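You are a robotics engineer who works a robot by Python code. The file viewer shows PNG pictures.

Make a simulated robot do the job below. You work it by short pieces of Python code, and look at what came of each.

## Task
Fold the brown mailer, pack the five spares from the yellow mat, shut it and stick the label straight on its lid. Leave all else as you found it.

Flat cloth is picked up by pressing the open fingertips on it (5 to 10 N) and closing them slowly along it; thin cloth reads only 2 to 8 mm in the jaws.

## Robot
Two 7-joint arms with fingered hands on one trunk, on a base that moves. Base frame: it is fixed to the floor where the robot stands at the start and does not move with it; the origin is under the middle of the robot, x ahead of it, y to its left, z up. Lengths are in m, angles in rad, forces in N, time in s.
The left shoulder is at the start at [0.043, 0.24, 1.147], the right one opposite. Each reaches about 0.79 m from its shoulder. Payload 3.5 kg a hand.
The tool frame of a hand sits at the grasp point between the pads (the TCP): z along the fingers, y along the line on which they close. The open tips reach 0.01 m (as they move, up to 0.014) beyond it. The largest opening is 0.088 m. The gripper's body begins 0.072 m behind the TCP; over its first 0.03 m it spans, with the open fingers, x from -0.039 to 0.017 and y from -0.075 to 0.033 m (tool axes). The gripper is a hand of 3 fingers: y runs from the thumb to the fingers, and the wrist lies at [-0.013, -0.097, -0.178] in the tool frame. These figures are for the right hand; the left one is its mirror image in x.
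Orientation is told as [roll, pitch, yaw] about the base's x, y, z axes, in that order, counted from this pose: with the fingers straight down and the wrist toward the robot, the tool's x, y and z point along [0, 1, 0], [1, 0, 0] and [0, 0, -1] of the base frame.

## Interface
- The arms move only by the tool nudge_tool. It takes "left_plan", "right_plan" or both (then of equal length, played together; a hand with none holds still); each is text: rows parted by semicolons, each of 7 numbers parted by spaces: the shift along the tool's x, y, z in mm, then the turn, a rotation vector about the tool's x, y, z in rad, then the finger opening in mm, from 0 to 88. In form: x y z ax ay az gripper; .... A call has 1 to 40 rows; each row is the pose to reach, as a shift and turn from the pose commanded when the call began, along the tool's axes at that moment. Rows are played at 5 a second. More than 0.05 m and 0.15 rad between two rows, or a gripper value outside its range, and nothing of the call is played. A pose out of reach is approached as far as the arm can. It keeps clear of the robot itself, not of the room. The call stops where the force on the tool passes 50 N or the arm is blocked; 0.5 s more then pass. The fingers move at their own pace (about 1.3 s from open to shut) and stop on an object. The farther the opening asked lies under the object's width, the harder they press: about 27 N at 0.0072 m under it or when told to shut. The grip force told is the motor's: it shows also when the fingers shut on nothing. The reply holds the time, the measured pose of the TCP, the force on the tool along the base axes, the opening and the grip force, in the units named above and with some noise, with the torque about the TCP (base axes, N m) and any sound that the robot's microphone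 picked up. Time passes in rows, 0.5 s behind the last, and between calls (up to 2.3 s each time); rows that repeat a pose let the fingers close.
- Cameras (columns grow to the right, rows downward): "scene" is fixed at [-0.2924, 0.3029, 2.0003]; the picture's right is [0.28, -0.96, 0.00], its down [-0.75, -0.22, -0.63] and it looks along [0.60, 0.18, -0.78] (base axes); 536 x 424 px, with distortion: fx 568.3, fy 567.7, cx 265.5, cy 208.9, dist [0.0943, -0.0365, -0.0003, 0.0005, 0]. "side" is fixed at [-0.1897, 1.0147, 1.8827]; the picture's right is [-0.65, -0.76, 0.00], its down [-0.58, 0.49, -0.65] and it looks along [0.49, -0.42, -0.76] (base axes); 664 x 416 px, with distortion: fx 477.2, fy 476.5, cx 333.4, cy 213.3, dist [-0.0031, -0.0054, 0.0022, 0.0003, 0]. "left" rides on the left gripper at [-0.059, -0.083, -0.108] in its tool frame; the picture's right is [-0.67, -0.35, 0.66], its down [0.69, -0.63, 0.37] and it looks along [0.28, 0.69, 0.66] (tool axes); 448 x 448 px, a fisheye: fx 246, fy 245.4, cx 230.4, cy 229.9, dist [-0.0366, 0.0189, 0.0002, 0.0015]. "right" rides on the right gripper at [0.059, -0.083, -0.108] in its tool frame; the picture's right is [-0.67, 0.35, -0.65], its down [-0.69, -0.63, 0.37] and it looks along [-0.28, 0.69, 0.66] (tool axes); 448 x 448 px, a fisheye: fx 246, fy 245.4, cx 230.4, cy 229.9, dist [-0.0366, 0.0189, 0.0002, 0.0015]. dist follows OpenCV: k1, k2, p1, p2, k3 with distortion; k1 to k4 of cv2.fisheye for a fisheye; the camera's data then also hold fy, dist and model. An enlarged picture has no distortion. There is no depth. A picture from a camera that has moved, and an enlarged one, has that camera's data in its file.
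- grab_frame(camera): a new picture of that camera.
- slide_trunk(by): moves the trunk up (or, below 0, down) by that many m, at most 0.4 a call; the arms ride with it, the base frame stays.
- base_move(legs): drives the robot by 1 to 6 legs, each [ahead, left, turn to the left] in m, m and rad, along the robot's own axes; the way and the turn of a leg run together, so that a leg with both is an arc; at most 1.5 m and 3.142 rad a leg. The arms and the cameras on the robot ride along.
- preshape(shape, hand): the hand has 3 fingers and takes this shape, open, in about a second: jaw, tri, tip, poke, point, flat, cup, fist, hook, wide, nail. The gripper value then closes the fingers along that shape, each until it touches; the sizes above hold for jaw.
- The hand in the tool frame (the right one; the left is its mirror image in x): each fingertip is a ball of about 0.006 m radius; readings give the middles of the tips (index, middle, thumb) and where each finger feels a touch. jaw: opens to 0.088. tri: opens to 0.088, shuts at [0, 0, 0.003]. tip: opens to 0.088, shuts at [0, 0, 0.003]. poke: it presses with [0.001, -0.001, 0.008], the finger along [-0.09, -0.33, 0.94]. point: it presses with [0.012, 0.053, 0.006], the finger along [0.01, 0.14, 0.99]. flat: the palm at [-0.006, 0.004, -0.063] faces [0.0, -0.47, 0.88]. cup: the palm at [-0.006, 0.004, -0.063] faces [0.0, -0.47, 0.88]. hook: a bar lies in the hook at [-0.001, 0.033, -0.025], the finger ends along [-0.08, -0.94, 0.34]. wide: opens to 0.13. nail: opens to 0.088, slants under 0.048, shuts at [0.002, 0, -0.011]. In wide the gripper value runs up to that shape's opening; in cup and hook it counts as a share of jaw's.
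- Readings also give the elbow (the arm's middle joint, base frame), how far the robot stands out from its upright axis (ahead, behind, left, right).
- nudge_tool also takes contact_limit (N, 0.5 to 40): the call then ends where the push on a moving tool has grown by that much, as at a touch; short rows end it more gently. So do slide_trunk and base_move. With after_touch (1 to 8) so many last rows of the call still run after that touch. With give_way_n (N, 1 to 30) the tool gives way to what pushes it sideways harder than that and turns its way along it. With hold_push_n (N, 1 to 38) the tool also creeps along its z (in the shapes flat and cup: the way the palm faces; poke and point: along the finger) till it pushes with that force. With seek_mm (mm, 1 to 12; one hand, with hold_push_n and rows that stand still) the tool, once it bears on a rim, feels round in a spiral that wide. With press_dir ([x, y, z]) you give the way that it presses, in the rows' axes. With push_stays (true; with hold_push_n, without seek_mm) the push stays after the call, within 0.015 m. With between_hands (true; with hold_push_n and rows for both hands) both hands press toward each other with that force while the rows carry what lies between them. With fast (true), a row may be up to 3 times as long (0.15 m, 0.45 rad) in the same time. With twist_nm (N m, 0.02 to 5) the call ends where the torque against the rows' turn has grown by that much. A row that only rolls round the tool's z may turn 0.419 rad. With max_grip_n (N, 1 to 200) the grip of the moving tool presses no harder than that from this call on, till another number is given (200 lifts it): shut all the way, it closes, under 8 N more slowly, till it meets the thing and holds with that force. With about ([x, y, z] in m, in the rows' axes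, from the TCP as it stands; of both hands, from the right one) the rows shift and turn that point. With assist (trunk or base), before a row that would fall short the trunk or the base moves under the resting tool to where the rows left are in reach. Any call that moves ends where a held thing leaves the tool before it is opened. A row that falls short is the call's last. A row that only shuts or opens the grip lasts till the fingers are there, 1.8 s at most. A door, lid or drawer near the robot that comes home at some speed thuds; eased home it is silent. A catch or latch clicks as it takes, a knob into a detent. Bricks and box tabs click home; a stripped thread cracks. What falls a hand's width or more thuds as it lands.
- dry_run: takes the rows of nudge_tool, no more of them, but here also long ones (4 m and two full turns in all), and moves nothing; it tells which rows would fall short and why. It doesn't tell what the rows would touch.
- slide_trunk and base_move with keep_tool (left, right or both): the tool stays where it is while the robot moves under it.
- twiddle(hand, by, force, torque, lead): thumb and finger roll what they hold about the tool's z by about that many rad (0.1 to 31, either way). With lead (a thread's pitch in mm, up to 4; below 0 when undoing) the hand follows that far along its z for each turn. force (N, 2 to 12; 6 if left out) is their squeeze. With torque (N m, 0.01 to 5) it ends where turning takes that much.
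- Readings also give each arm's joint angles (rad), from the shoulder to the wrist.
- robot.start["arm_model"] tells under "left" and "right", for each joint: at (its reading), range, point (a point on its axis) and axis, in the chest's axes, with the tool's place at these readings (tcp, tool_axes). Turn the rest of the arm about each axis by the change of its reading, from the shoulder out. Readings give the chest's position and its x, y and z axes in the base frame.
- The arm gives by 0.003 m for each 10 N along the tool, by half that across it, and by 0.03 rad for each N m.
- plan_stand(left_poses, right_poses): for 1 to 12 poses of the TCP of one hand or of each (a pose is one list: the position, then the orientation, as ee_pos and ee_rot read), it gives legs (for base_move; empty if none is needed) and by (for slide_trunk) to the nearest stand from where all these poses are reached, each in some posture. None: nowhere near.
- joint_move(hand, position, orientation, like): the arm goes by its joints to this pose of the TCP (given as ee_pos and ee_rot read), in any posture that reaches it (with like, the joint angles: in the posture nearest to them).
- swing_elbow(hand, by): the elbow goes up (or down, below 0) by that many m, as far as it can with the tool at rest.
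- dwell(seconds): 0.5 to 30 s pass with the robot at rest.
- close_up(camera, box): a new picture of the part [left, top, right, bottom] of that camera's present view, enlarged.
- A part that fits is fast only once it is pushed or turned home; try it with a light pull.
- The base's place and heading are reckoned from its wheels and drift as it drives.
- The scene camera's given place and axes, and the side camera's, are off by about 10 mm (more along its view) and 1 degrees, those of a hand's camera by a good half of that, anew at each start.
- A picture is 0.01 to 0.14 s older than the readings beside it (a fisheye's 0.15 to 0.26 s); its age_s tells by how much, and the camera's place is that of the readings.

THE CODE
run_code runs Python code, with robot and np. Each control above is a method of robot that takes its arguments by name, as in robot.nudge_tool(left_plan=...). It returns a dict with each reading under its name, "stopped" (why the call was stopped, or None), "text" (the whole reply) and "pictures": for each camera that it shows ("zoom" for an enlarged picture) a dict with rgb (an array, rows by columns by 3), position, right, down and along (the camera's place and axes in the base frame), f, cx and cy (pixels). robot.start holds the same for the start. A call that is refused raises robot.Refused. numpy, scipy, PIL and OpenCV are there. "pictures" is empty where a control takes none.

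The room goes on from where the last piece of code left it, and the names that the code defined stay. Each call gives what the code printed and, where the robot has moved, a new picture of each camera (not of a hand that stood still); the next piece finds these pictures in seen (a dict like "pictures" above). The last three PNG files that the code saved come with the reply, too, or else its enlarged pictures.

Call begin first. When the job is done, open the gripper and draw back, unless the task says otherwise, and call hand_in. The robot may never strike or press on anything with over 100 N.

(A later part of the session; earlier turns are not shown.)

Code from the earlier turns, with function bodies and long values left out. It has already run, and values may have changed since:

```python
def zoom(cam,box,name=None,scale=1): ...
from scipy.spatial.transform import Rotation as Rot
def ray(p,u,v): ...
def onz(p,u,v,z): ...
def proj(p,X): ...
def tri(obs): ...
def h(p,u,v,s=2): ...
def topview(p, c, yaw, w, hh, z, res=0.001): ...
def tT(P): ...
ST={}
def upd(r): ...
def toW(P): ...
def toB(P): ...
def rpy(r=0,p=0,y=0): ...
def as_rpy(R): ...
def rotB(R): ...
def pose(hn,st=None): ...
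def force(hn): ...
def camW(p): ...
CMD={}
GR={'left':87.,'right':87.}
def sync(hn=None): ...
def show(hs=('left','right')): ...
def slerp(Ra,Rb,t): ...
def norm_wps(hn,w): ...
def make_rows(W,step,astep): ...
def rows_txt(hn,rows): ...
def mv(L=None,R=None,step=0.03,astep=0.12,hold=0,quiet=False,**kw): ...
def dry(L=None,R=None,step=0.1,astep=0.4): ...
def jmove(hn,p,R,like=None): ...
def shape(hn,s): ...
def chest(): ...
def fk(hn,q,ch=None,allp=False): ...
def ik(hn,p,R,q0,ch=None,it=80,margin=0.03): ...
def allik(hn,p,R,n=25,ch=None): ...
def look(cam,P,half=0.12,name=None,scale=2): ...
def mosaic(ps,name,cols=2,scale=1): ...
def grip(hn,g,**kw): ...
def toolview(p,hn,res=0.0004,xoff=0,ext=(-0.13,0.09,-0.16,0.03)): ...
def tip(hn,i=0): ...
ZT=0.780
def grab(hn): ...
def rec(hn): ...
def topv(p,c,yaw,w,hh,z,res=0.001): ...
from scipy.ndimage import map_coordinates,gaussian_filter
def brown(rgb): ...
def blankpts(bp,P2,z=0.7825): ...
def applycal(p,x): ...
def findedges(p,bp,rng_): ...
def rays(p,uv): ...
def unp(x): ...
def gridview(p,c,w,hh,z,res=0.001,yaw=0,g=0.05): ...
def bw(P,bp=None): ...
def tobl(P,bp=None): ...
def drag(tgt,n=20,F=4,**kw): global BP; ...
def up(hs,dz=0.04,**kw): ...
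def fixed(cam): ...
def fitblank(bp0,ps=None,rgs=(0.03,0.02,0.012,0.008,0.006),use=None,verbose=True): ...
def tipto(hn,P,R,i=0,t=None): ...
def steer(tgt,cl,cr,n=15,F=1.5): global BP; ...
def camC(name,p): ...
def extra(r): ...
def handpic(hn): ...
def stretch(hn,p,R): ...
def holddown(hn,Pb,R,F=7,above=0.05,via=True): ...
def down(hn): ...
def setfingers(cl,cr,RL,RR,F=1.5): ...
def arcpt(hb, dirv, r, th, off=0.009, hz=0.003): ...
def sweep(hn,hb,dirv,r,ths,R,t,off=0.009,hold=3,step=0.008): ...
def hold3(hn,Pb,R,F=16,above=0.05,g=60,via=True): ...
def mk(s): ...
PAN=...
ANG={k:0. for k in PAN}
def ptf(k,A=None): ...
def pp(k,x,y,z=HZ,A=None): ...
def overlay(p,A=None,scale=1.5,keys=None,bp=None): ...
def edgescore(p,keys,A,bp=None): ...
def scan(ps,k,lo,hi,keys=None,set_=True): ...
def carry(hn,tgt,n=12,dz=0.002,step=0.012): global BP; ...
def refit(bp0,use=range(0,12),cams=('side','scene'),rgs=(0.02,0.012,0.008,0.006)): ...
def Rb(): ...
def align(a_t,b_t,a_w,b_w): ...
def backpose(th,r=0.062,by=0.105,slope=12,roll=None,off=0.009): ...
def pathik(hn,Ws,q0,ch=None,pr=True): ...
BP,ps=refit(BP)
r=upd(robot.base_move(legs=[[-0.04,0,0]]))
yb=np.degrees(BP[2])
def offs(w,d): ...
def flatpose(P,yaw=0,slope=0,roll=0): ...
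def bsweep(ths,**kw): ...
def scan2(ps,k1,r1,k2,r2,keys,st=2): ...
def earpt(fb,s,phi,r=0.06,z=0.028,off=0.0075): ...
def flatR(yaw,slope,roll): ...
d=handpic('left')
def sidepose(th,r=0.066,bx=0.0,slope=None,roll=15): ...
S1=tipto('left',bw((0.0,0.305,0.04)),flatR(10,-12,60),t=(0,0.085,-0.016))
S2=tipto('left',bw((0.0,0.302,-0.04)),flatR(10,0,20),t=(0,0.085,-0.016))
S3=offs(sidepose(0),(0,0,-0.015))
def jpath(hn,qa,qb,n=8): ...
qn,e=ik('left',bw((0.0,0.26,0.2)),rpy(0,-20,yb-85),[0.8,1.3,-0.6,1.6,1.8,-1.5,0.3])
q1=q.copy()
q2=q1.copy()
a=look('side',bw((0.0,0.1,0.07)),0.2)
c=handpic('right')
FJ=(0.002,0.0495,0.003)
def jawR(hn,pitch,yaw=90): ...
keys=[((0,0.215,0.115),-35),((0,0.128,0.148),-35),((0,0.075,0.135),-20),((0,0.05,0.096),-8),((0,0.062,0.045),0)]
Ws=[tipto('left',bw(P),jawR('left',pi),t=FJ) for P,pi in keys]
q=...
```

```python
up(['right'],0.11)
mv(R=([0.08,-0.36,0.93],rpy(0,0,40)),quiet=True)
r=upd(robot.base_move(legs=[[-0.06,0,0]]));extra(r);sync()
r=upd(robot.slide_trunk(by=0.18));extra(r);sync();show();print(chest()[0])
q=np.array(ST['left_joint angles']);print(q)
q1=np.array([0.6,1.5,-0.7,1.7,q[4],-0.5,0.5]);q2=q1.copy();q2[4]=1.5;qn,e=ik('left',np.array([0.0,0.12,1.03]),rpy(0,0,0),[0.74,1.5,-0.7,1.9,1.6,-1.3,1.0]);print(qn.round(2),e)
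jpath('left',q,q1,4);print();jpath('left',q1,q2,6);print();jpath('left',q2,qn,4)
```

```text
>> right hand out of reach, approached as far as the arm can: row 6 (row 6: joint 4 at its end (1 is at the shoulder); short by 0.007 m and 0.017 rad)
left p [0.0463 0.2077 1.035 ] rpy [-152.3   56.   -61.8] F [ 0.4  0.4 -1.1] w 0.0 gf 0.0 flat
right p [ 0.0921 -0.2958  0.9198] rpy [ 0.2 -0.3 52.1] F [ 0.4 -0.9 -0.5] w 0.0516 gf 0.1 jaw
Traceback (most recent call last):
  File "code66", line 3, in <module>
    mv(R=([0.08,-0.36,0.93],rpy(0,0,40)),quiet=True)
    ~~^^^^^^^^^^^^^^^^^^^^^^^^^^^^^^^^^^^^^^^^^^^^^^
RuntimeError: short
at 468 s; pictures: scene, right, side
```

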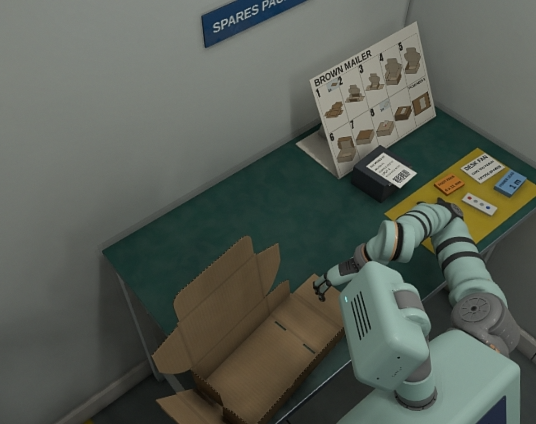

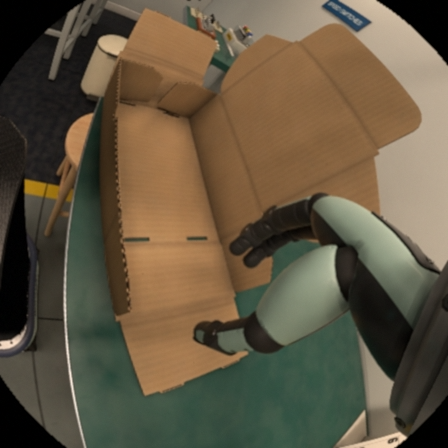

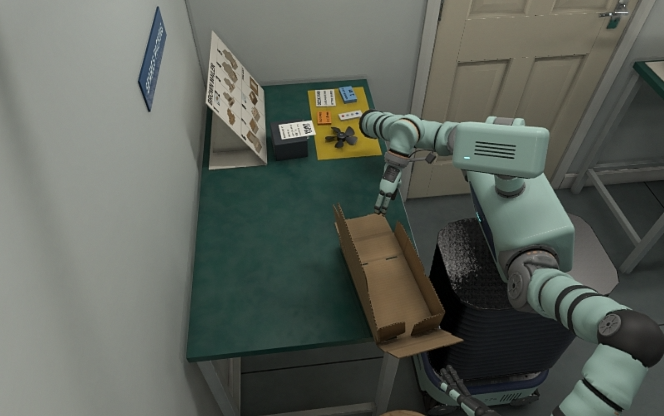

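```python
r=upd(robot.slide_trunk(by=0.18));extra(r);sync()
r=upd(robot.base_move(legs=[[-0.05,0,0]]));extra(r);sync();show();print(chest()[0])
q=np.array(ST['left_joint angles']);print(q)
q1=np.array([0.6,1.5,-0.7,1.7,q[4],-0.5,0.5]);q2=q1.copy();q2[4]=1.5;qn,e=ik('left',np.array([0.0,0.12,1.03]),rpy(0,0,0),[0.74,1.5,-0.7,1.9,1.6,-1.3,1.0]);print(qn.round(2),e)
jpath('left',q,q1,4);print();jpath('left',q1,q2,6);print();jpath('left',q2,qn,4)
```

```text
left p [-0.006   0.209   1.2154] rpy [-151.7   56.1  -61.5] F [ 0.3 -0.9  0.6] w 0.0 gf 0.0 flat
right p [ 0.0386 -0.2949  1.1008] rpy [-0.1 -0.3 52.1] F [-0.6  0.5  0.7] w 0.0516 gf 0.1 jaw
[-0.349  -0.1988  1.1929]
[ 0.325  2.058 -0.766  1.566 -2.075 -2.061  1.527]
[-0.04  2.54 -0.24  2.48  0.85 -0.36  1.91] 0.008913667248308926
0.00 tcp [-0.008  0.207  1.217] tip [0.015 0.178 1.139] wrist [-0.034  0.408  1.207] elbow [-0.282  0.312  1.318]
0.33 tcp [0.081 0.196 1.226] tip [0.126 0.162 1.16 ] wrist [-0.002  0.371  1.163] elbow [-0.265  0.328  1.27 ]
0.67 tcp [0.163 0.187 1.213] tip [0.218 0.161 1.152] wrist [0.033 0.32  1.132] elbow [-0.24   0.333  1.222]
1.00 tcp [0.23  0.157 1.178] tip [0.28  0.141 1.11 ] wrist [0.065 0.257 1.117] elbow [-0.207  0.326  1.179]

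0.00 tcp [0.23  0.157 1.178] tip [0.28  0.141 1.11 ] wrist [0.065 0.257 1.117] elbow [-0.207  0.326  1.179]
0.20 tcp [0.256 0.227 1.179] tip [0.295 0.176 1.121] wrist [0.065 0.257 1.117] elbow [-0.207  0.326  1.179]
0.40 tcp [0.265 0.284 1.131] tip [0.305 0.211 1.106] wrist [0.065 0.257 1.117] elbow [-0.207  0.326  1.179]
0.60 tcp [0.254 0.3   1.058] tip [0.304 0.23  1.072] wrist [0.065 0.257 1.117] elbow [-0.207  0.326  1.179]
0.80 tcp [0.228 0.266 0.997] tip [0.292 0.223 1.035] wrist [0.065 0.257 1.117] elbow [-0.207  0.326  1.179]
1.00 tcp [0.199 0.2   0.976] tip [0.277 0.194 1.013] wrist [0.065 0.257 1.117] elbow [-0.207  0.326  1.179]

0.00 tcp [0.199 0.2   0.976] tip [0.277 0.194 1.013] wrist [0.065 0.257 1.117] elbow [-0.207  0.326  1.179]
0.33 tcp [0.141 0.226 1.033] tip [0.22  0.229 1.069] wrist [0.002 0.258 1.176] elbow [-0.262  0.329  1.266]
0.67 tcp [0.085 0.187 1.056] tip [0.165 0.191 1.086] wrist [-0.044  0.208  1.211] elbow [-0.277  0.289  1.358]
1.00 tcp [0.006 0.12  1.028] tip [0.092 0.12  1.041] wrist [-0.087  0.138  1.207] elbow [-0.252  0.216  1.429]
at 473 s; pictures: scene, right, left, side
```

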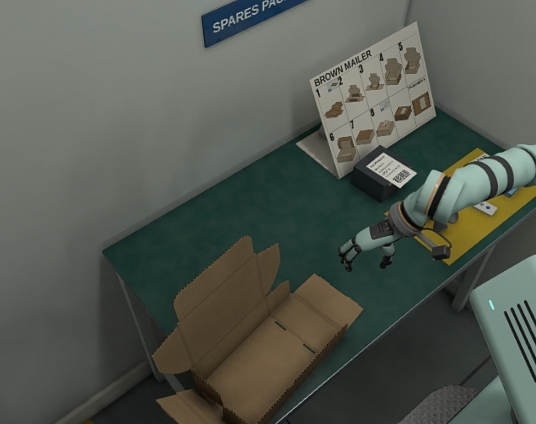

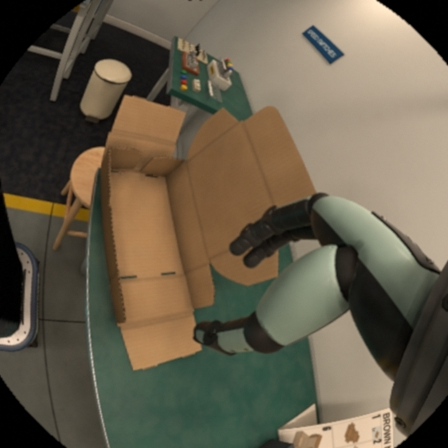

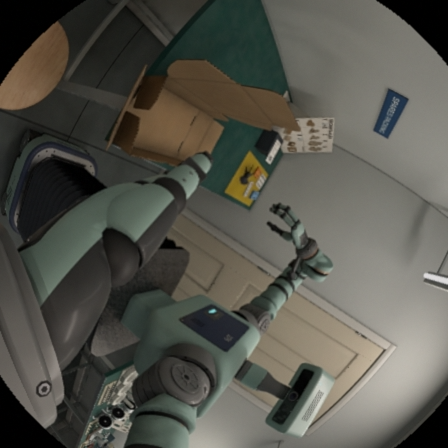

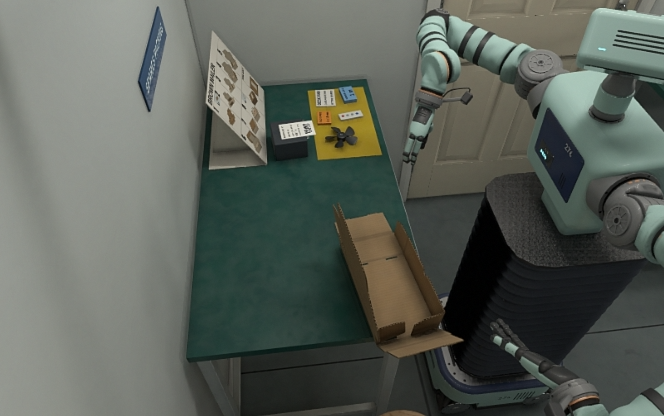

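```python
q1=np.array([0.5,1.65,-0.7,1.65,q[4],-0.5,0.5]);q2=q1.copy();q2[4]=1.5;q3=np.array([0.4,1.55,-0.55,2.0,1.5,-1.2,1.0])
for qq in(q1,q2,q3):
    p_,R_=fk('left',qq);print(p_,as_rpy(R_))
    assert p_[1]>0.1 and p_[2]>0.93
    jmove('left',p_,R_,like=qq)
shape('left','jaw');grip('left',45)
print(ST['right_joint angles'])
```

```text
[0.2187 0.2307 1.1615] [-154.0516   48.8182   -5.3171]
left p [0.2196 0.2308 1.1618] rpy [-154.2   49.    -5.6] F [0.4 0.3 0.6] w 0.0 gf 0.0 flat
[0.466, 1.667, -0.668, 1.67, -2.056, -0.504, 0.489]
[0.1696 0.2976 0.9688] [ -0.9666 -11.0867  -0.2713]
left p [0.1701 0.2982 0.9678] rpy [ -0.9 -10.9  -0.2] F [ 0.2  0.  -0.9] w 0.0 gf 0.1 flat
[0.499, 1.662, -0.703, 1.665, 1.492, -0.503, 0.518]
[0.0689 0.2    0.9188] [ 1.9247 13.5729  0.0212]
Traceback (most recent call last):
  File "code68", line 5, in <module>
    assert p_[1]>0.1 and p_[2]>0.93
           ^^^^^^^^^^^^^^^^^^^^^^^^
AssertionError
at 479 s; pictures: scene, left, side
```

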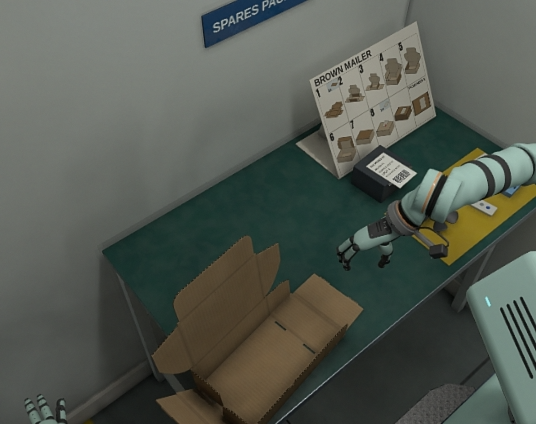

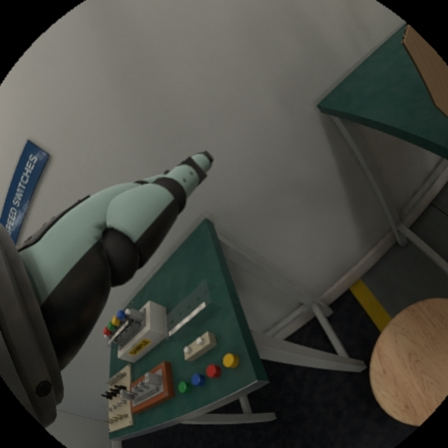

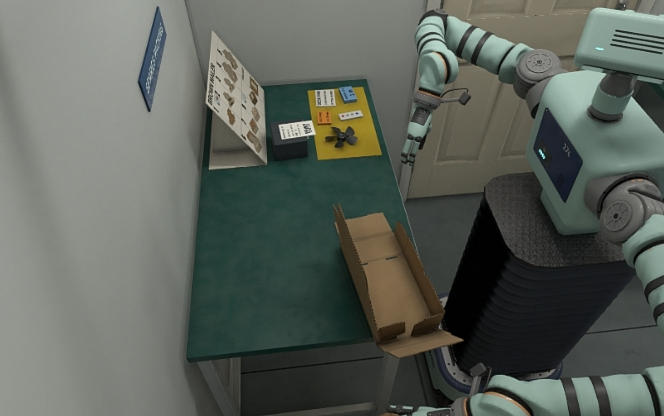

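```python
shape('left','jaw');grip('left',45);grip('right',45)
mv(L=([0.02,0.2,0.99],rpy(0,0,0)),quiet=True)
mv(L=(bw((-0.087,0.085,0.17)),rpy(0,0,yb)),R=(bw((-0.087,-0.105,0.17)),rpy(0,0,yb)),quiet=True)
mv(L=(bw((-0.087,0.085,0.11)),),R=(bw((-0.087,-0.105,0.11)),),quiet=True)
print(ST['left_joint angles'],ST['right_joint angles'])
c=handpic('right');d=handpic('left')
mosaic([overlay(c),overlay(d)],'a.png',2)
```

```text
>> left hand out of reach, approached as far as the arm can: row 8 (row 8: joint 1, 2 at its end (1 is at the shoulder); short by 0.025 m and 0.017 rad)
left p [0.0145 0.0028 0.9547] rpy [-0.2  0.2  8. ] F [ 0.5 -0.2 -0.5] w 0.045 gf 0.0 jaw
right p [ 0.0443 -0.2115  0.9479] rpy [-0.1  0.1  8.7] F [ 1.6 -0.5  0.1] w 0.0446 gf 0.2 jaw
Traceback (most recent call last):
  File "code69", line 4, in <module>
    mv(L=(bw((-0.087,0.085,0.17)),rpy(0,0,yb)),R=(bw((-0.087,-0.105,0.17)),rpy(0,0,yb)),quiet=True)
    ~~^^^^^^^^^^^^^^^^^^^^^^^^^^^^^^^^^^^^^^^^^^^^^^^^^^^^^^^^^^^^^^^^^^^^^^^^^^^^^^^^^^^^^^^^^^^^^
RuntimeError: short
at 487 s; pictures: scene, right, left, side
```

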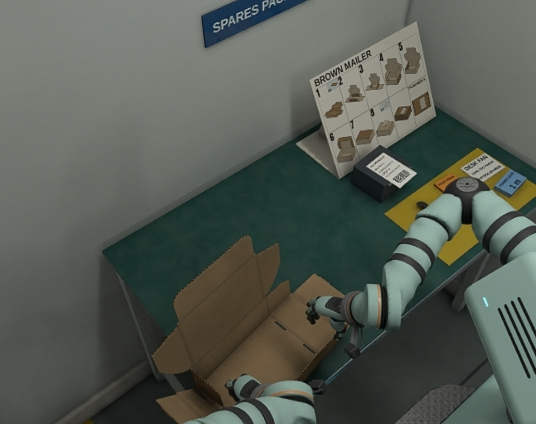

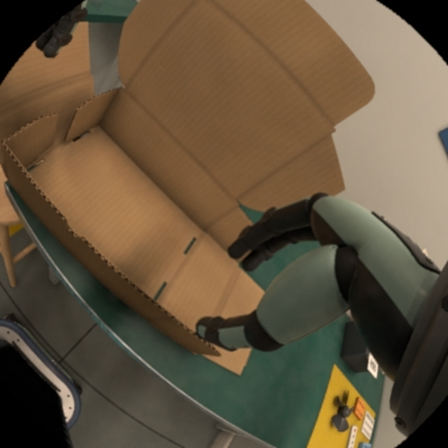

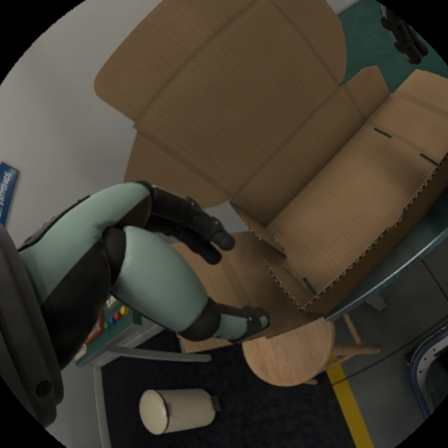

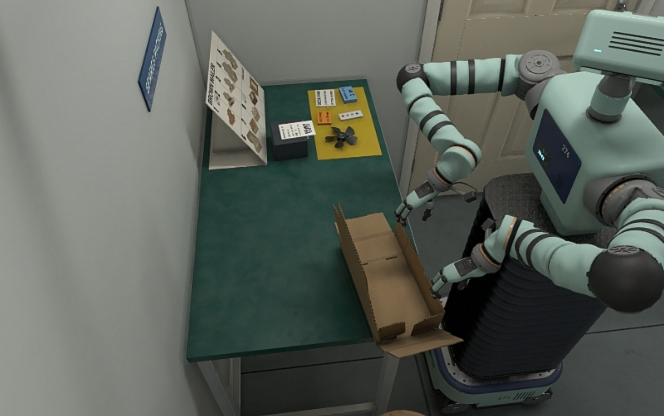

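```python
print(ST['left_joint angles'],toW(ST['left_elbow']),ST['right_joint angles'],toW(ST['right_elbow']))
def elbow(hn,z):
    r=upd(robot.swing_elbow(hand=hn,by=float(z-ST[hn+'_elbow'][2])));extra(r);print(hn,ST[hn+'_joint angles'],toW(ST[hn+'_elbow']).round(3))
elbow('left',1.1);elbow('right',1.1);sync();show()
```

```text
[-1.14, 2.559, 0.965, 2.468, 1.091, -1.325, 2.491] [-0.1127  0.2217  1.3144] [1.405, 0.637, -1.393, 2.208, 1.332, -1.937, 2.34] [-0.0039 -0.5202  1.1553]
  >> left hand out of reach, approached as far as the arm can: row 1
left [-1.14, 2.559, 0.965, 2.468, 1.091, -1.325, 2.491] [-0.113  0.222  1.314]
right [1.189, 0.576, -1.201, 2.199, 1.328, -2.136, 2.264] [-0.022 -0.518  1.098]
left p [0.0152 0.0022 0.9539] rpy [-0.2  0.2  8. ] F [-0.3  0.4  0.4] w 0.045 gf 0.0 jaw
right p [ 0.0441 -0.2117  0.9479] rpy [-0.1  0.1  8.7] F [0.2 0.5 0.2] w 0.0446 gf 0.1 jaw
at 489 s; pictures: scene, side
```

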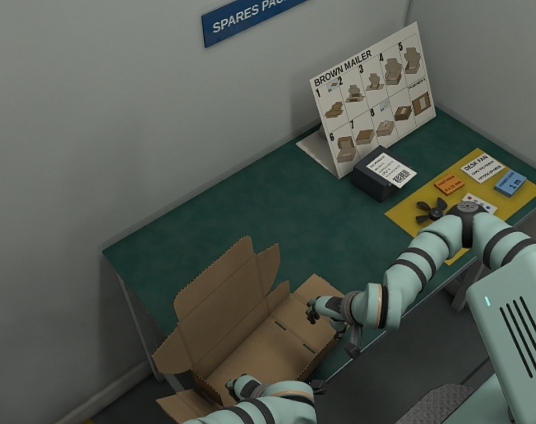

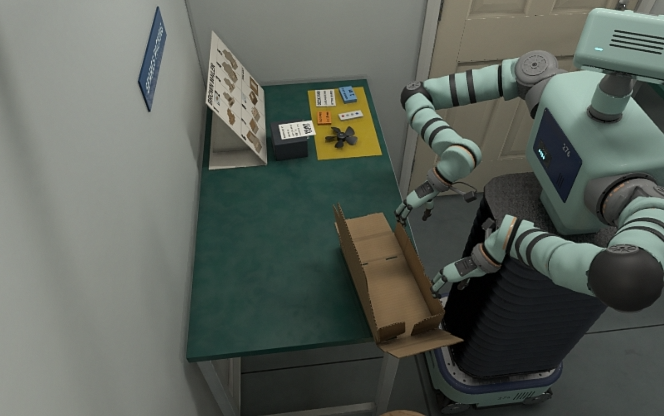

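```python
q=np.array(ST['left_joint angles'])
qn,e=ik('left',np.array([0.02,0.06,0.99]),rpy(0,0,5),[0.5,1.3,-0.5,2.2,1.5,-1.5,1.3]);print(qn.round(2),e)
jpath('left',q,qn,7)
```

```text
[ 0.32  0.63  0.    2.48  1.63 -2.64  1.74] 0.016920335725505053
0.00 tcp [ 0.013 -0.     0.958] tip [0.097 0.011 0.973] wrist [-0.085 -0.001  1.136] elbow [-0.111  0.219  1.319]
0.17 tcp [0.048 0.124 1.028] tip [0.123 0.15  1.062] wrist [-0.074  0.065  1.179] elbow [-0.193  0.277  1.332]
0.33 tcp [0.03  0.215 1.063] tip [0.096 0.254 1.103] wrist [-0.083  0.12   1.202] elbow [-0.268  0.32   1.293]
0.50 tcp [-0.     0.255  1.051] tip [0.061 0.304 1.086] wrist [-0.095  0.154  1.2  ] elbow [-0.313  0.34   1.212]
0.67 tcp [-0.011  0.237  1.013] tip [0.056 0.287 1.036] wrist [-0.094  0.158  1.181] elbow [-0.314  0.33   1.112]
0.83 tcp [0.006 0.167 0.983] tip [0.083 0.204 0.996] wrist [-0.077  0.129  1.164] elbow [-0.271  0.286  1.021]
1.00 tcp [0.034 0.062 0.988] tip [0.119 0.069 1.   ] wrist [-0.057  0.068  1.169] elbow [-0.2    0.208  0.963]
at 489 s; pictures: none, as the robot has not moved
```

```python
r=upd(robot.base_move(legs=[[-0.06,0,0]]));extra(r);sync()
qn,e=ik('left',np.array([0.0,0.1,0.96]),rpy(0,0,5),[0.5,1.3,-0.5,2.2,1.5,-1.5,1.3]);print(qn.round(2),e)
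jpath('left',np.array(ST['left_joint angles']),qn,7)
jmove('left',np.array([0.0,0.1,0.96]),rpy(0,0,5),like=qn)
```

```text
[ 0.4   1.4  -0.44  2.37  1.22 -1.53  1.6 ] 2.7529314260727718e-05
0.00 tcp [-0.049  0.     0.957] tip [0.035 0.012 0.973] wrist [-0.148 -0.     1.135] elbow [-0.173  0.22   1.318]
0.17 tcp [-0.016  0.093  1.   ] tip [0.064 0.111 1.027] wrist [-0.132  0.054  1.162] elbow [-0.228  0.255  1.343]
0.33 tcp [-0.011  0.165  1.028] tip [0.065 0.19  1.061] wrist [-0.129  0.102  1.181] elbow [-0.282  0.288  1.338]
0.50 tcp [-0.018  0.205  1.031] tip [0.056 0.236 1.062] wrist [-0.131  0.137  1.185] elbow [-0.322  0.316  1.304]
0.67 tcp [-0.021  0.208  1.01 ] tip [0.055 0.24  1.037] wrist [-0.129  0.152  1.173] elbow [-0.336  0.334  1.251]
0.83 tcp [-0.013  0.171  0.981] tip [0.067 0.196 1.002] wrist [-0.116  0.142  1.154] elbow [-0.322  0.339  1.193]
1.00 tcp [-0.    0.1   0.96] tip [0.085 0.107 0.975] wrist [-0.098  0.104  1.138] elbow [-0.28   0.326  1.142]
left p [-0.0001  0.1002  0.9592] rpy [0.1 0.2 5. ] F [ 0.6  0.2 -0.2] w 0.045 gf 0.0 jaw
[0.41, 1.419, -0.445, 2.389, 1.232, -1.534, 1.627]
at 493 s; pictures: scene, right, left, side
```

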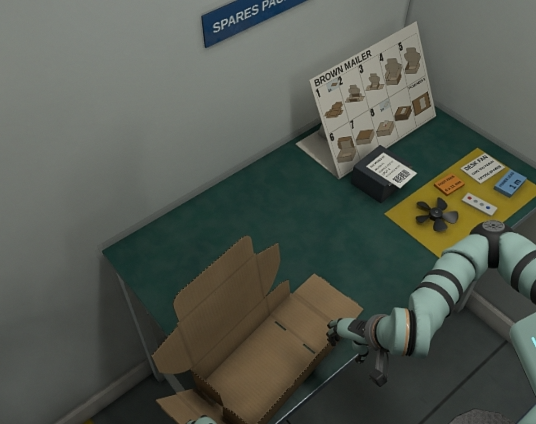

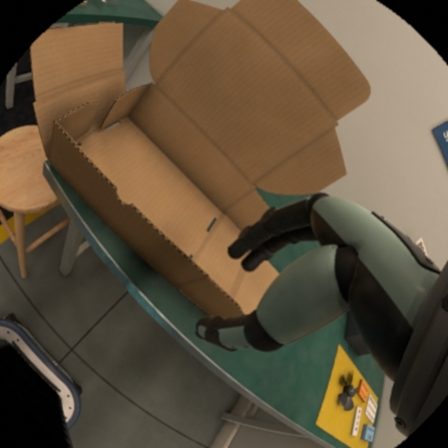

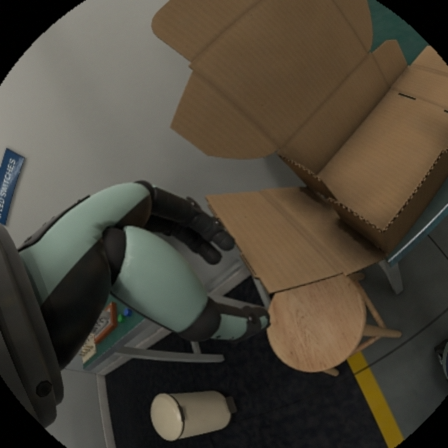

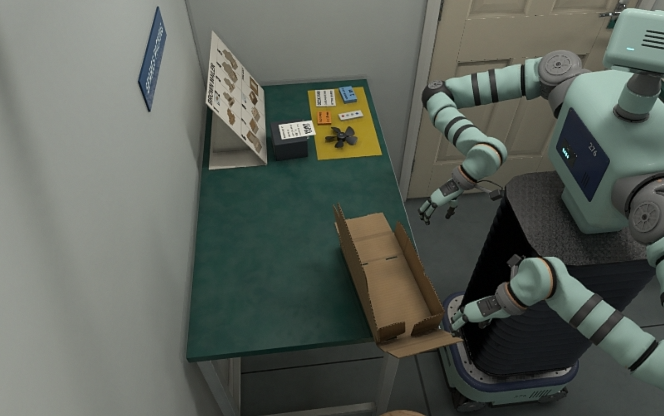

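```python
mv(L=(bw((-0.087,0.085,0.16)),rpy(0,0,yb)),R=(bw((-0.087,-0.105,0.16)),rpy(0,0,yb)),quiet=True)
mv(L=(bw((-0.087,0.085,0.105)),),R=(bw((-0.087,-0.105,0.105)),),quiet=True)
print(ST['left_joint angles'],ST['right_joint angles'])
c=handpic('right');d=handpic('left')
mosaic([overlay(c,scale=2),overlay(d,scale=2)],'a.png',2)
```

```text
[0.667, 0.899, -0.88, 2.262, 1.026, -1.981, 2.026] [1.082, 0.545, -1.211, 1.927, 1.03, -1.799, 1.93]
at 496 s; pictures: scene, right, left, side, a.png
```

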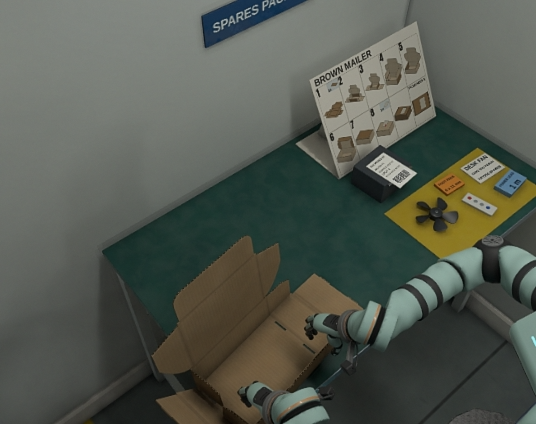

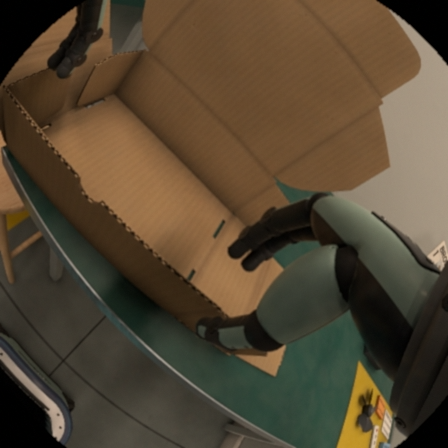

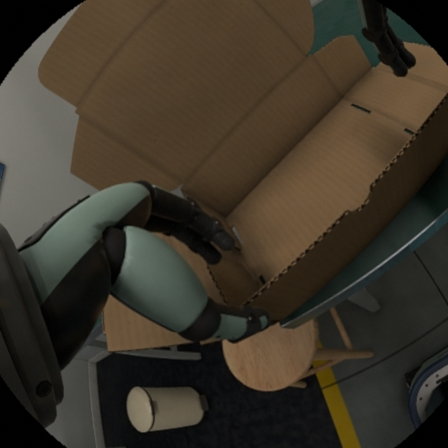

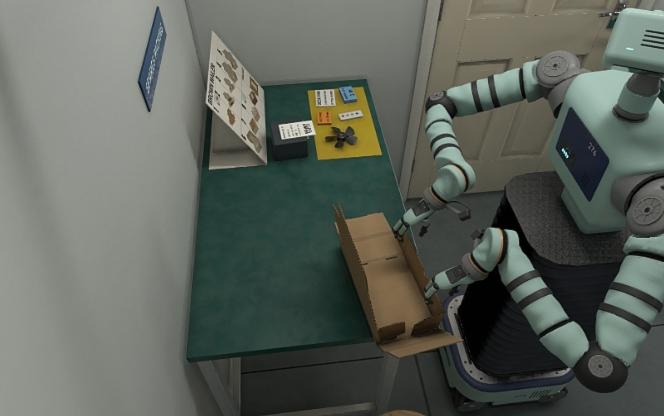

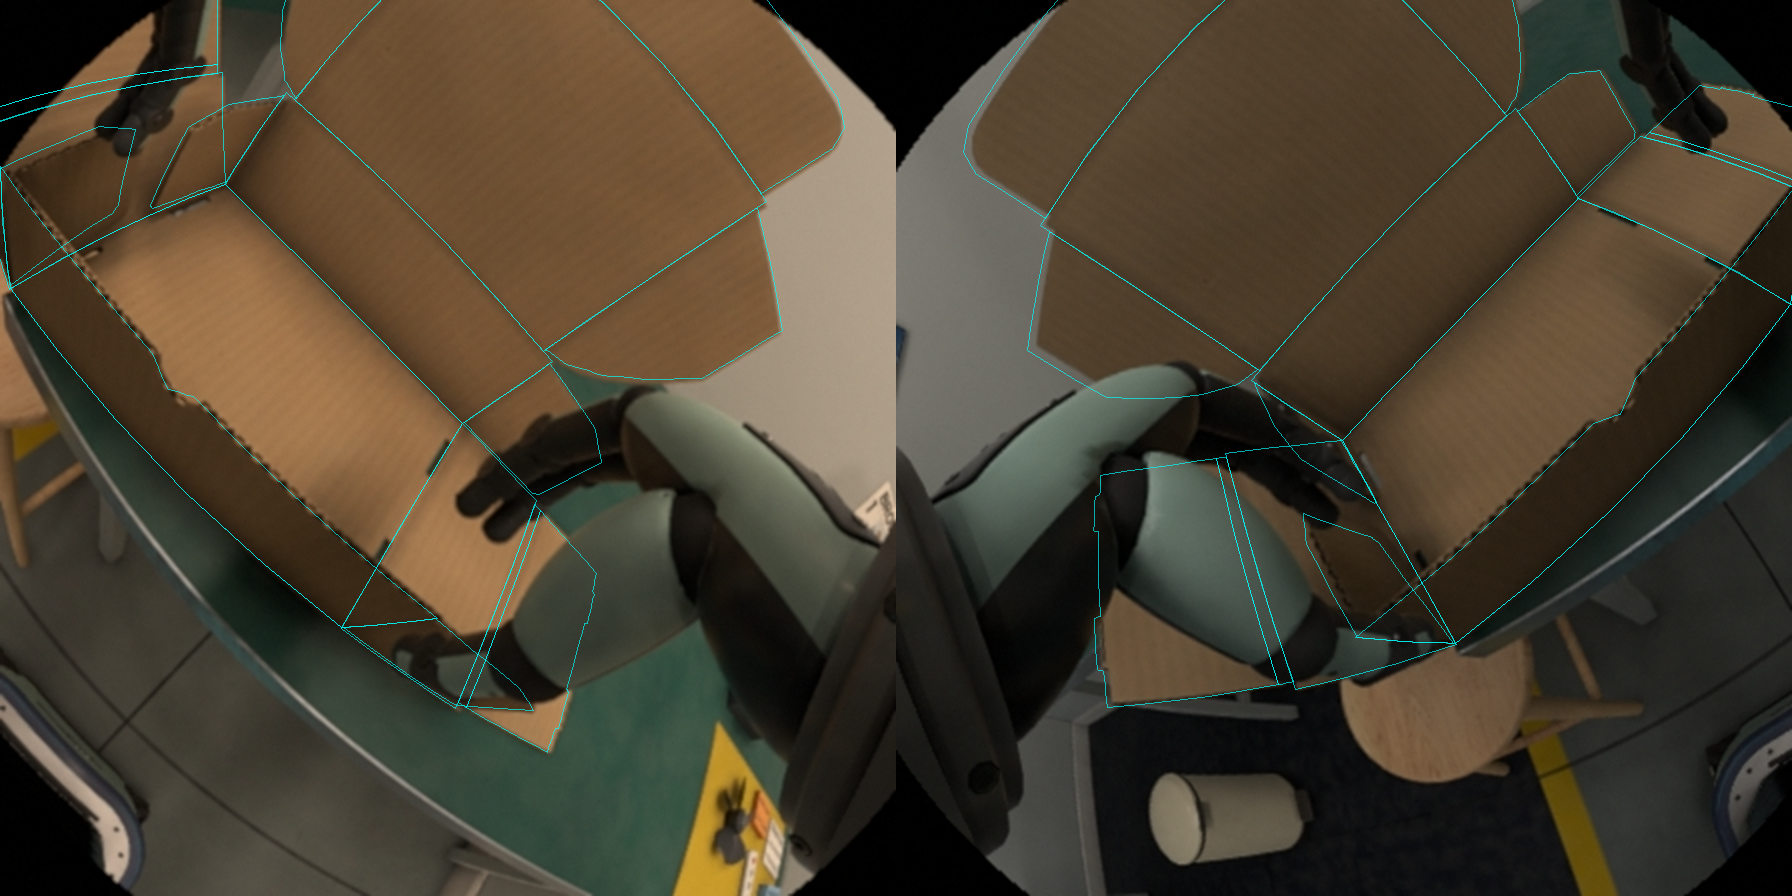

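```python
mv(L=(bw((-0.085,0.085,0.06)),),R=(bw((-0.085,-0.105,0.06)),),step=0.015,quiet=True)
def grip2(g,**kw):
    r=upd(robot.nudge_tool(left_plan='0 0 0 0 0 0 %.1f'%g,right_plan='0 0 0 0 0 0 %.1f'%g,**kw));GR['left']=GR['right']=g;return r
grip2(0,max_grip_n=12);r=grip2(0);extra(r)
def carry2(tgt,n=16,dz=0.003):
    global BP
    a={k:(tobl(CMD[k][0]),CMD[k][1]) for k in('left','right')};Ws={k:[] for k in a}
    for t in np.linspace(0,1,n+1)[1:]:
        q=BP+(np.array(tgt)-BP)*t
        for k in a: Ws[k].append((bw(a[k][0]+[0,0,dz*(t<1)],q),Rot.from_euler('z',q[2]-BP[2]).as_matrix()@a[k][1]))
    r=mv(L=Ws['left'],R=Ws['right'],step=0.012);BP=np.array(tgt,float);return r
carry2([0.15,-0.25,0.0])
grip2(45)
up(['left','right'],0.06)
def fitbox(ps,keys,span=(0.012,0.012,3),verbose=True):
    global BP
    best=BP.copy();bs=sum(edgescore(p,keys,ANG,best) for p in ps)
    for st in(1,0.4,0.15,0.06):
        for rep in range(2):
            for i in range(3):
                d=np.zeros(3);d[i]=(span[i] if i<2 else np.radians(span[2]))*st/4
                c=[(sum(edgescore(p,keys,ANG,best+j*d) for p in ps),j) for j in range(-4,5)];s,j=max(c);best=best+j*d
    BP=best
    if verbose: print('box',BP[:2],np.degrees(BP[2]).round(2))
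a=look('side',bw((0.03,0,0.08)),0.27);b=look('scene',bw((0.03,0,0.08)),0.27)
fitbox([a,b],['base','sideR','innerR'])
mosaic([overlay(a),overlay(b)],'a.png',2)
```

```text
>> left_touch: [[-0.0055, -0.0001, 0.0022], [0.0088, 0.001, 0.0048], [0.0002, -0.0023, 0.0029]] | right_touch: [[0.0026, 0.0016, 0.0035], [-0.0099, 0.0007, 0.0031], [-0.0002, -0.0014, 0.0026]]
  >> left_touch: [[-0.0052, 0.0004, 0.0035], [0.0087, 0.0007, 0.0042], [0.0003, -0.0022, 0.0035]] | right_touch: [[0.0044, 0.0014, 0.0024], [-0.0103, 0.0007, 0.0045], [-0.0002, -0.0022, 0.0033]]
left p [ 0.0643 -0.1669  0.8414] rpy [ 0.1 -0.3 -0.3] F [ 0.6 -3.3 -1.1] w 0.0 gf 11.9 jaw
right p [ 0.0668 -0.3572  0.8384] rpy [ 0.1 -0.   0.1] F [ 1.1  2.1 -1. ] w 0.0 gf 12.1 jaw
box [ 0.1588 -0.2514] -1.46
at 508 s; pictures: scene, right, left, side, a.png
```

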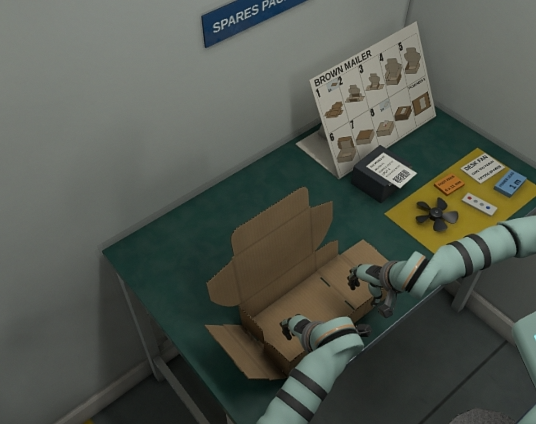

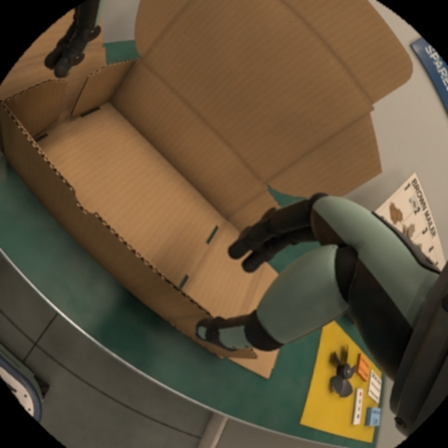

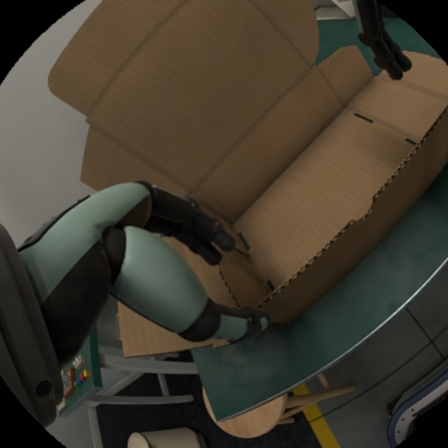

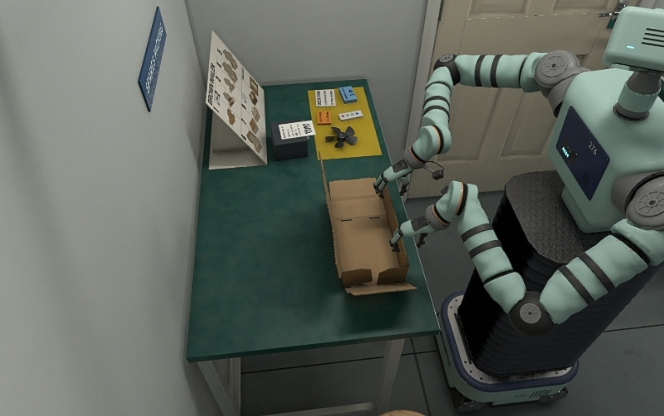

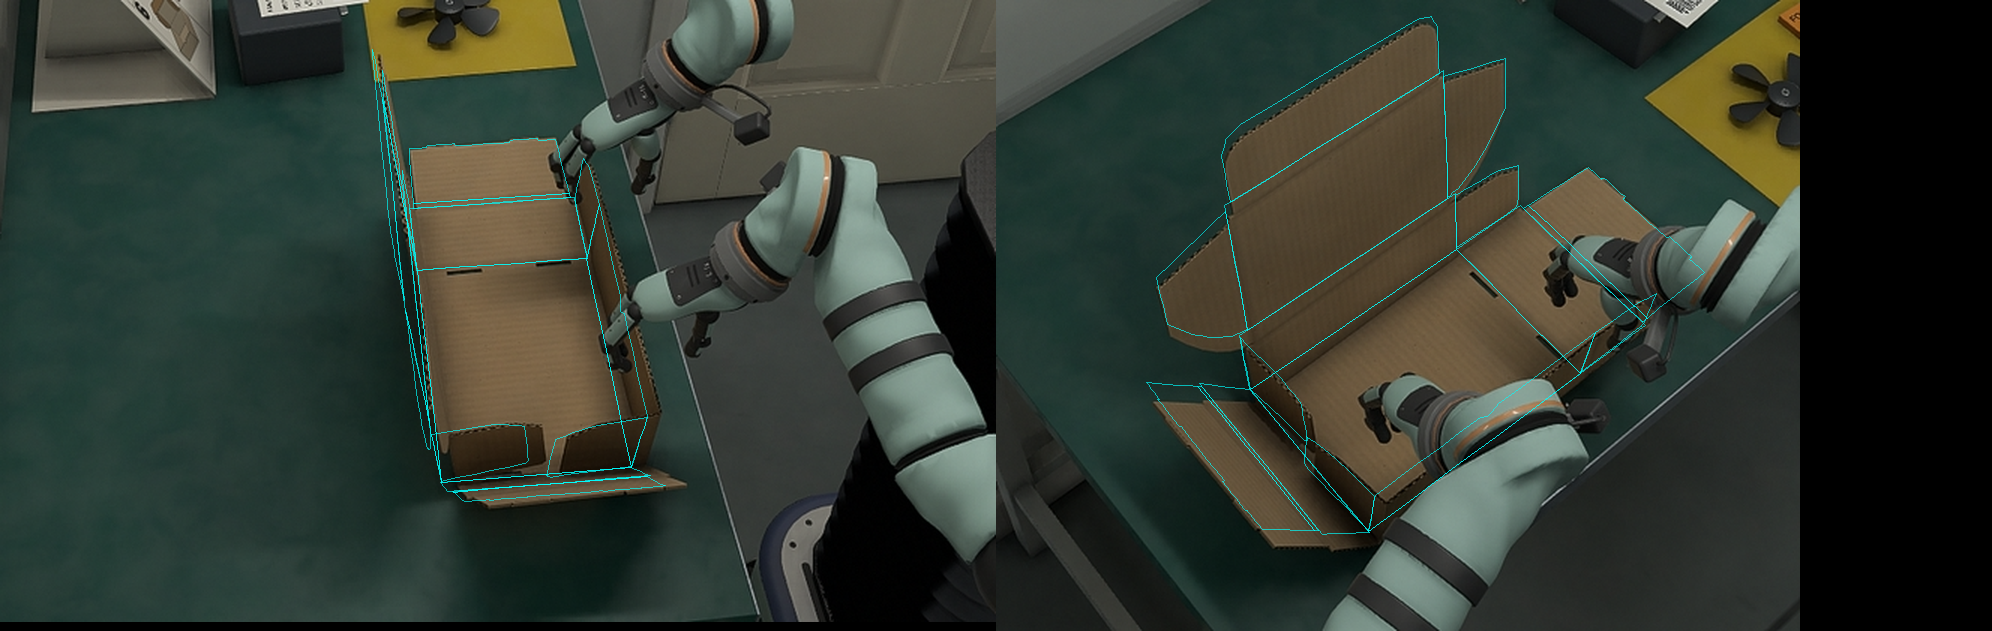

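```python
from scipy.optimize import minimize
for i,(sx,sy) in enumerate([(1,1),(1,-1),(-1,1),(-1,-1)]):
    PAN['slot%d'%i]=(None,None,None,[(26.5*sx,111.5*sy),(60*sx,111.5*sy),(60*sx,116.5*sy),(26.5*sx,116.5*sy),(26.5*sx,111.5*sy)])
SAMP={}
for k in PAN:
    poly=np.array(PAN[k][3])/1000;P=[];Tn=[]
    for i in range(len(poly)-1):
        a_,b_=poly[i],poly[i+1];L_=np.linalg.norm(b_-a_);n=max(1,int(L_/0.004))
        for s in (np.arange(n)+.5)/n: P.append(a_*(1-s)+b_*s);Tn.append((b_-a_)/L_)
    P=np.array(P);Tn=np.array(Tn);zz=[0.003] if k.startswith('slot') or k=='base' else [0,0.003]
    SAMP[k]=(np.concatenate([np.c_[P,np.full(len(P),z)] for z in zz]),np.concatenate([np.c_[Tn,np.zeros(len(P))] for z in zz]))
def grads(p,sig):
    key='G%.1f'%sig
    if key not in p:
        g=gaussian_filter(p['rgb'].astype(float),(sig,sig,0));gx=np.gradient(g,axis=1);gy=np.gradient(g,axis=0)
        p[key]=((gx*gx).sum(2),(gx*gy).sum(2),(gy*gy).sum(2))
    return p[key]
def score(ps,keys,A,bp,sig=0.8):
    P=[];Tn=[]
    for k in keys:
        Rr,t=ptf(k,A);P.append(SAMP[k][0]@Rr.T+t);Tn.append(SAMP[k][1]@Rr.T)
    Rz=Rot.from_euler('z',bp[2]).as_matrix();P=np.concatenate(P)@Rz.T+[bp[0],bp[1],ZT];Tn=np.concatenate(Tn)@Rz.T;tot=0
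    for p in ps:
        uv=proj(p,P);tg=proj(p,P+Tn*0.001)-uv;tg/=np.maximum(np.linalg.norm(tg,axis=1),1e-6)[:,None];nx,ny=-tg[:,1],tg[:,0]
        xx,xy,yy=[map_coordinates(G,[uv[:,1],uv[:,0]],order=1,cval=0) for G in grads(p,sig)]
        g=np.sqrt(np.maximum(0,xx*nx*nx+2*xy*nx*ny+yy*ny*ny));c=14/max(1,sig)
        tot+=(c*np.tanh(g/c)).sum()
    return tot
for k in PAN: ANG.setdefault(k,0.)
def fitall(ps,free=(),keys=None,pose_=True,sigs=(3,1.5,0.8),verbose=True):
    global BP
    keys=keys or list(PAN)
    x=np.array([BP[0]*1000,BP[1]*1000,np.degrees(BP[2])*3]+[ANG[k] for k in free],float)
    def un(x):
        A=dict(ANG);A.update({k:float(v) for k,v in zip(free,x[3:])});return A,np.array([x[0]/1000,x[1]/1000,np.radians(x[2]/3)])
    for sig in sigs:
        for rep in range(3):
            for i in range(0 if pose_ else 3,len(x)):
                c=[]
                for j in(-2,-1,-0.4,0,0.4,1,2):
                    y=x.copy();y[i]+=j*sig;c.append((score(ps,keys,*un(y),sig),j))
                x[i]+=max(c)[1]*sig
    A,BP=un(x);ANG.update(A)
    if verbose: print('box',BP[:2],np.degrees(BP[2]).round(2),{k:round(ANG[k],1) for k in free})
BP=np.array([0.15,-0.25,0.0])
fitall([a,b],['front','back','lid','sideL','earFL','earBL'])
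mosaic([overlay(a),overlay(b)],'a.png',2)
```

```text
box [ 0.1495 -0.2494] 0.31 {'front': 87.8, 'back': 83.0, 'lid': -0.6, 'sideL': 52.4, 'earFL': 87.8, 'earBL': 95.2}
at 508 s; pictures: a.png
```

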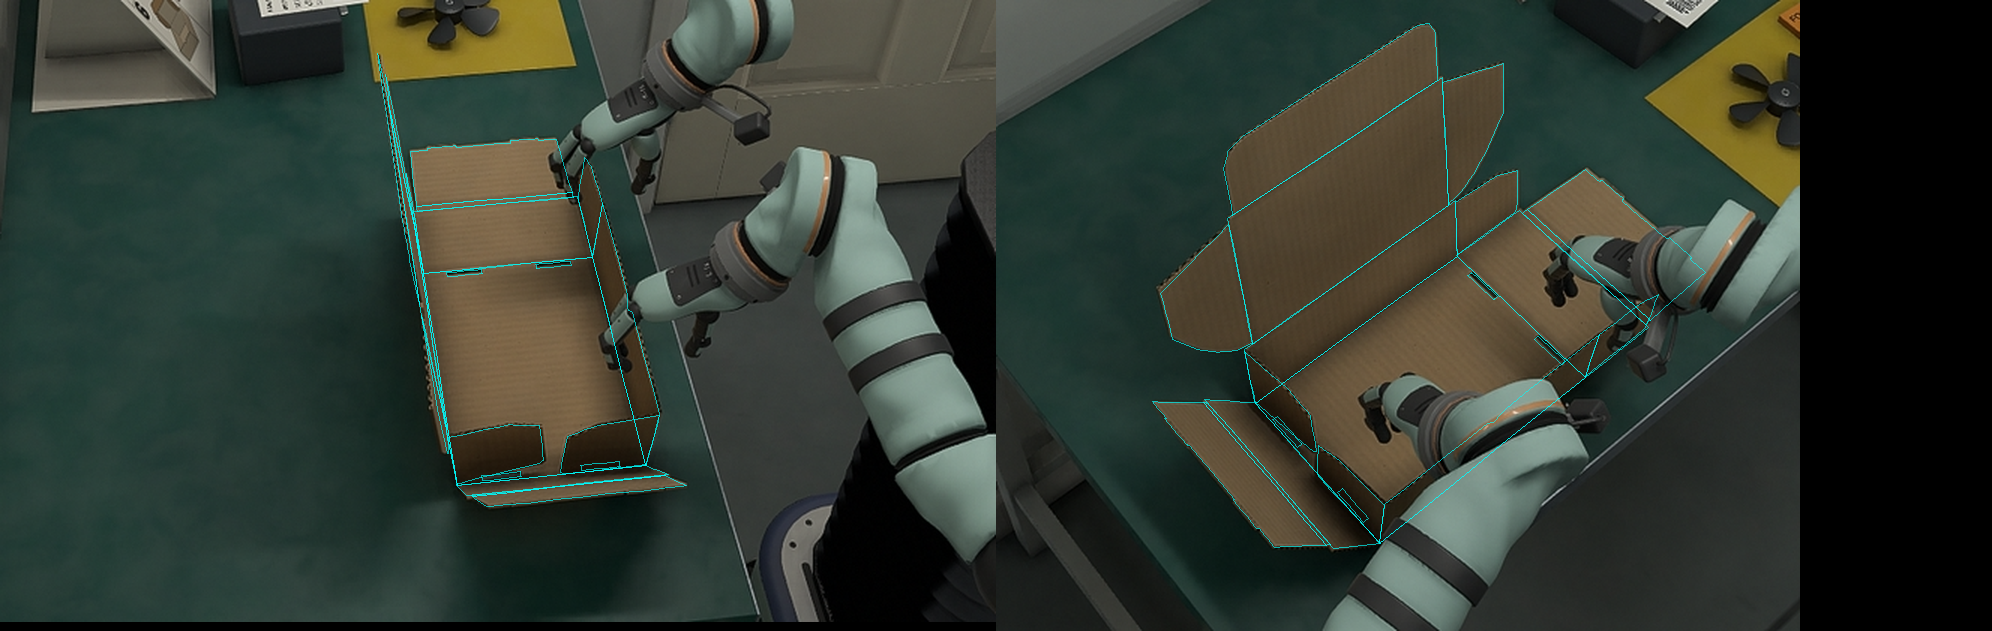

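```python
mv(L=(bw((-0.13,0.17,0.17)),),R=(bw((-0.13,-0.15,0.15)),),quiet=True)
r=upd(robot.base_move(legs=[[0.08,-0.05,0]]));extra(r);sync();print(chest()[0])
yb=np.degrees(BP[2])
mv(L=(bw((-0.08,0.3,0.2)),rpy(0,-10,-40)),R=(bw((0.0,-0.05,0.13)),rpy(0,0,yb+60)),quiet=True)
hold3('right',(0.0,-0.04),rpy(0,0,yb+70),22,g=52,above=0.05)
HS=0.120
def innerpt(phi,r=0.055,off=0.008):
    a=np.radians(phi);root=np.array([HS,0.0815])+0.0065*np.array([-np.sin(a/2),np.cos(a/2)])
    return root+r*np.array([-np.sin(a),np.cos(a)])+off*np.array([np.cos(a),np.sin(a)])
def jawpose(hn,Pf,pitch,g=87,bx=0.0,yaw=90):
    s=1 if hn=='left' else -1
    w=tipto(hn,bw((bx,s*Pf[0],Pf[1])),jawR(hn,pitch,yaw),t=(0.002*s,g/2000+0.006,0.003));return (w[0],w[1],g)
def rollpath(hn):
    W1=[]
    for th,pi,yw in[(44,-42,60),(52,-42,62),(62,-40,66),(72,-38,70),(82,-36,74),(90,-35,78)]:
        P=arcpt((0,HS),(0,1),0.1415,th,0.008);W1.append(jawpose(hn,P[1:],pi,87,yaw=yw))
    W2=[jawpose(hn,innerpt(ph),pi,87,yaw=yw) for ph,pi,yw in[(15,-35,82),(30,-35,86),(45,-35,90),(60,-35,90),(75,-33,90)]]
    W3=[]
    for ph,r_ in[(90,0.056),(102,0.056),(114,0.056),(126,0.055),(138,0.053),(150,0.05),(160,0.047),(170,0.044)]:
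        Pf=innerpt(ph,r_);Pt=np.array([HS+0.0085,min(0.062,Pf[1])]);d=Pt-Pf
        W3.append(jawpose(hn,Pf,np.degrees(np.arctan2(d[1],d[0])),np.linalg.norm(d)*1000-12))
    return W1,W2,W3
W1,W2,W3=rollpath('left')
for w in W3: print(tobl(w[0]),as_rpy(w[1]).round(0),round(w[2],1))
dry(L=[W1[0],W1[-1],W2[2],W2[-1],W3[0],W3[3],W3[-1]])
print(ST['left_joint angles'])
```

```text
[-0.3281 -0.2513  1.1942]
  >> right_touch: [[0.0078, 0.0345, 0.0097], [-0.0068, 0.032, 0.01], [0.003, -0.0366, 0.0103]]
right p [ 0.1499 -0.2874  0.7931] rpy [-0.2 -0.3 70.2] F [-1.2 -1.3 21.9] w 0.0546 gf 11.5 jaw
[-0.002   0.0952  0.0808] [  0. -25. -90.] 64.2
[-0.002   0.0943  0.0748] [  0. -16. -90.] 60.7
[-0.002   0.0946  0.0688] [  0.  -6. -90.] 56.8
[-0.002   0.0968  0.0616] [  0.   0. -90.] 51.5
[-0.002   0.1005  0.0528] [  0.   0. -90.] 44.0
[-0.002   0.1051  0.0469] [  0.   0. -90.] 34.7
[-0.002   0.1093  0.0442] [  0.   0. -90.] 26.5
[-0.002   0.1133  0.0431] [  0.   0. -90.] 18.5
every row is in reach
left fingertips at the last pose, as now bent (base frame): [[0.285, 0.458, 0.82], [0.293, 0.47, 0.819], [0.239, 0.495, 0.82]]
[-0.059, 1.508, 0.0, 2.231, 1.686, -0.773, 0.126]
at 518 s; pictures: scene, right, left, side
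```

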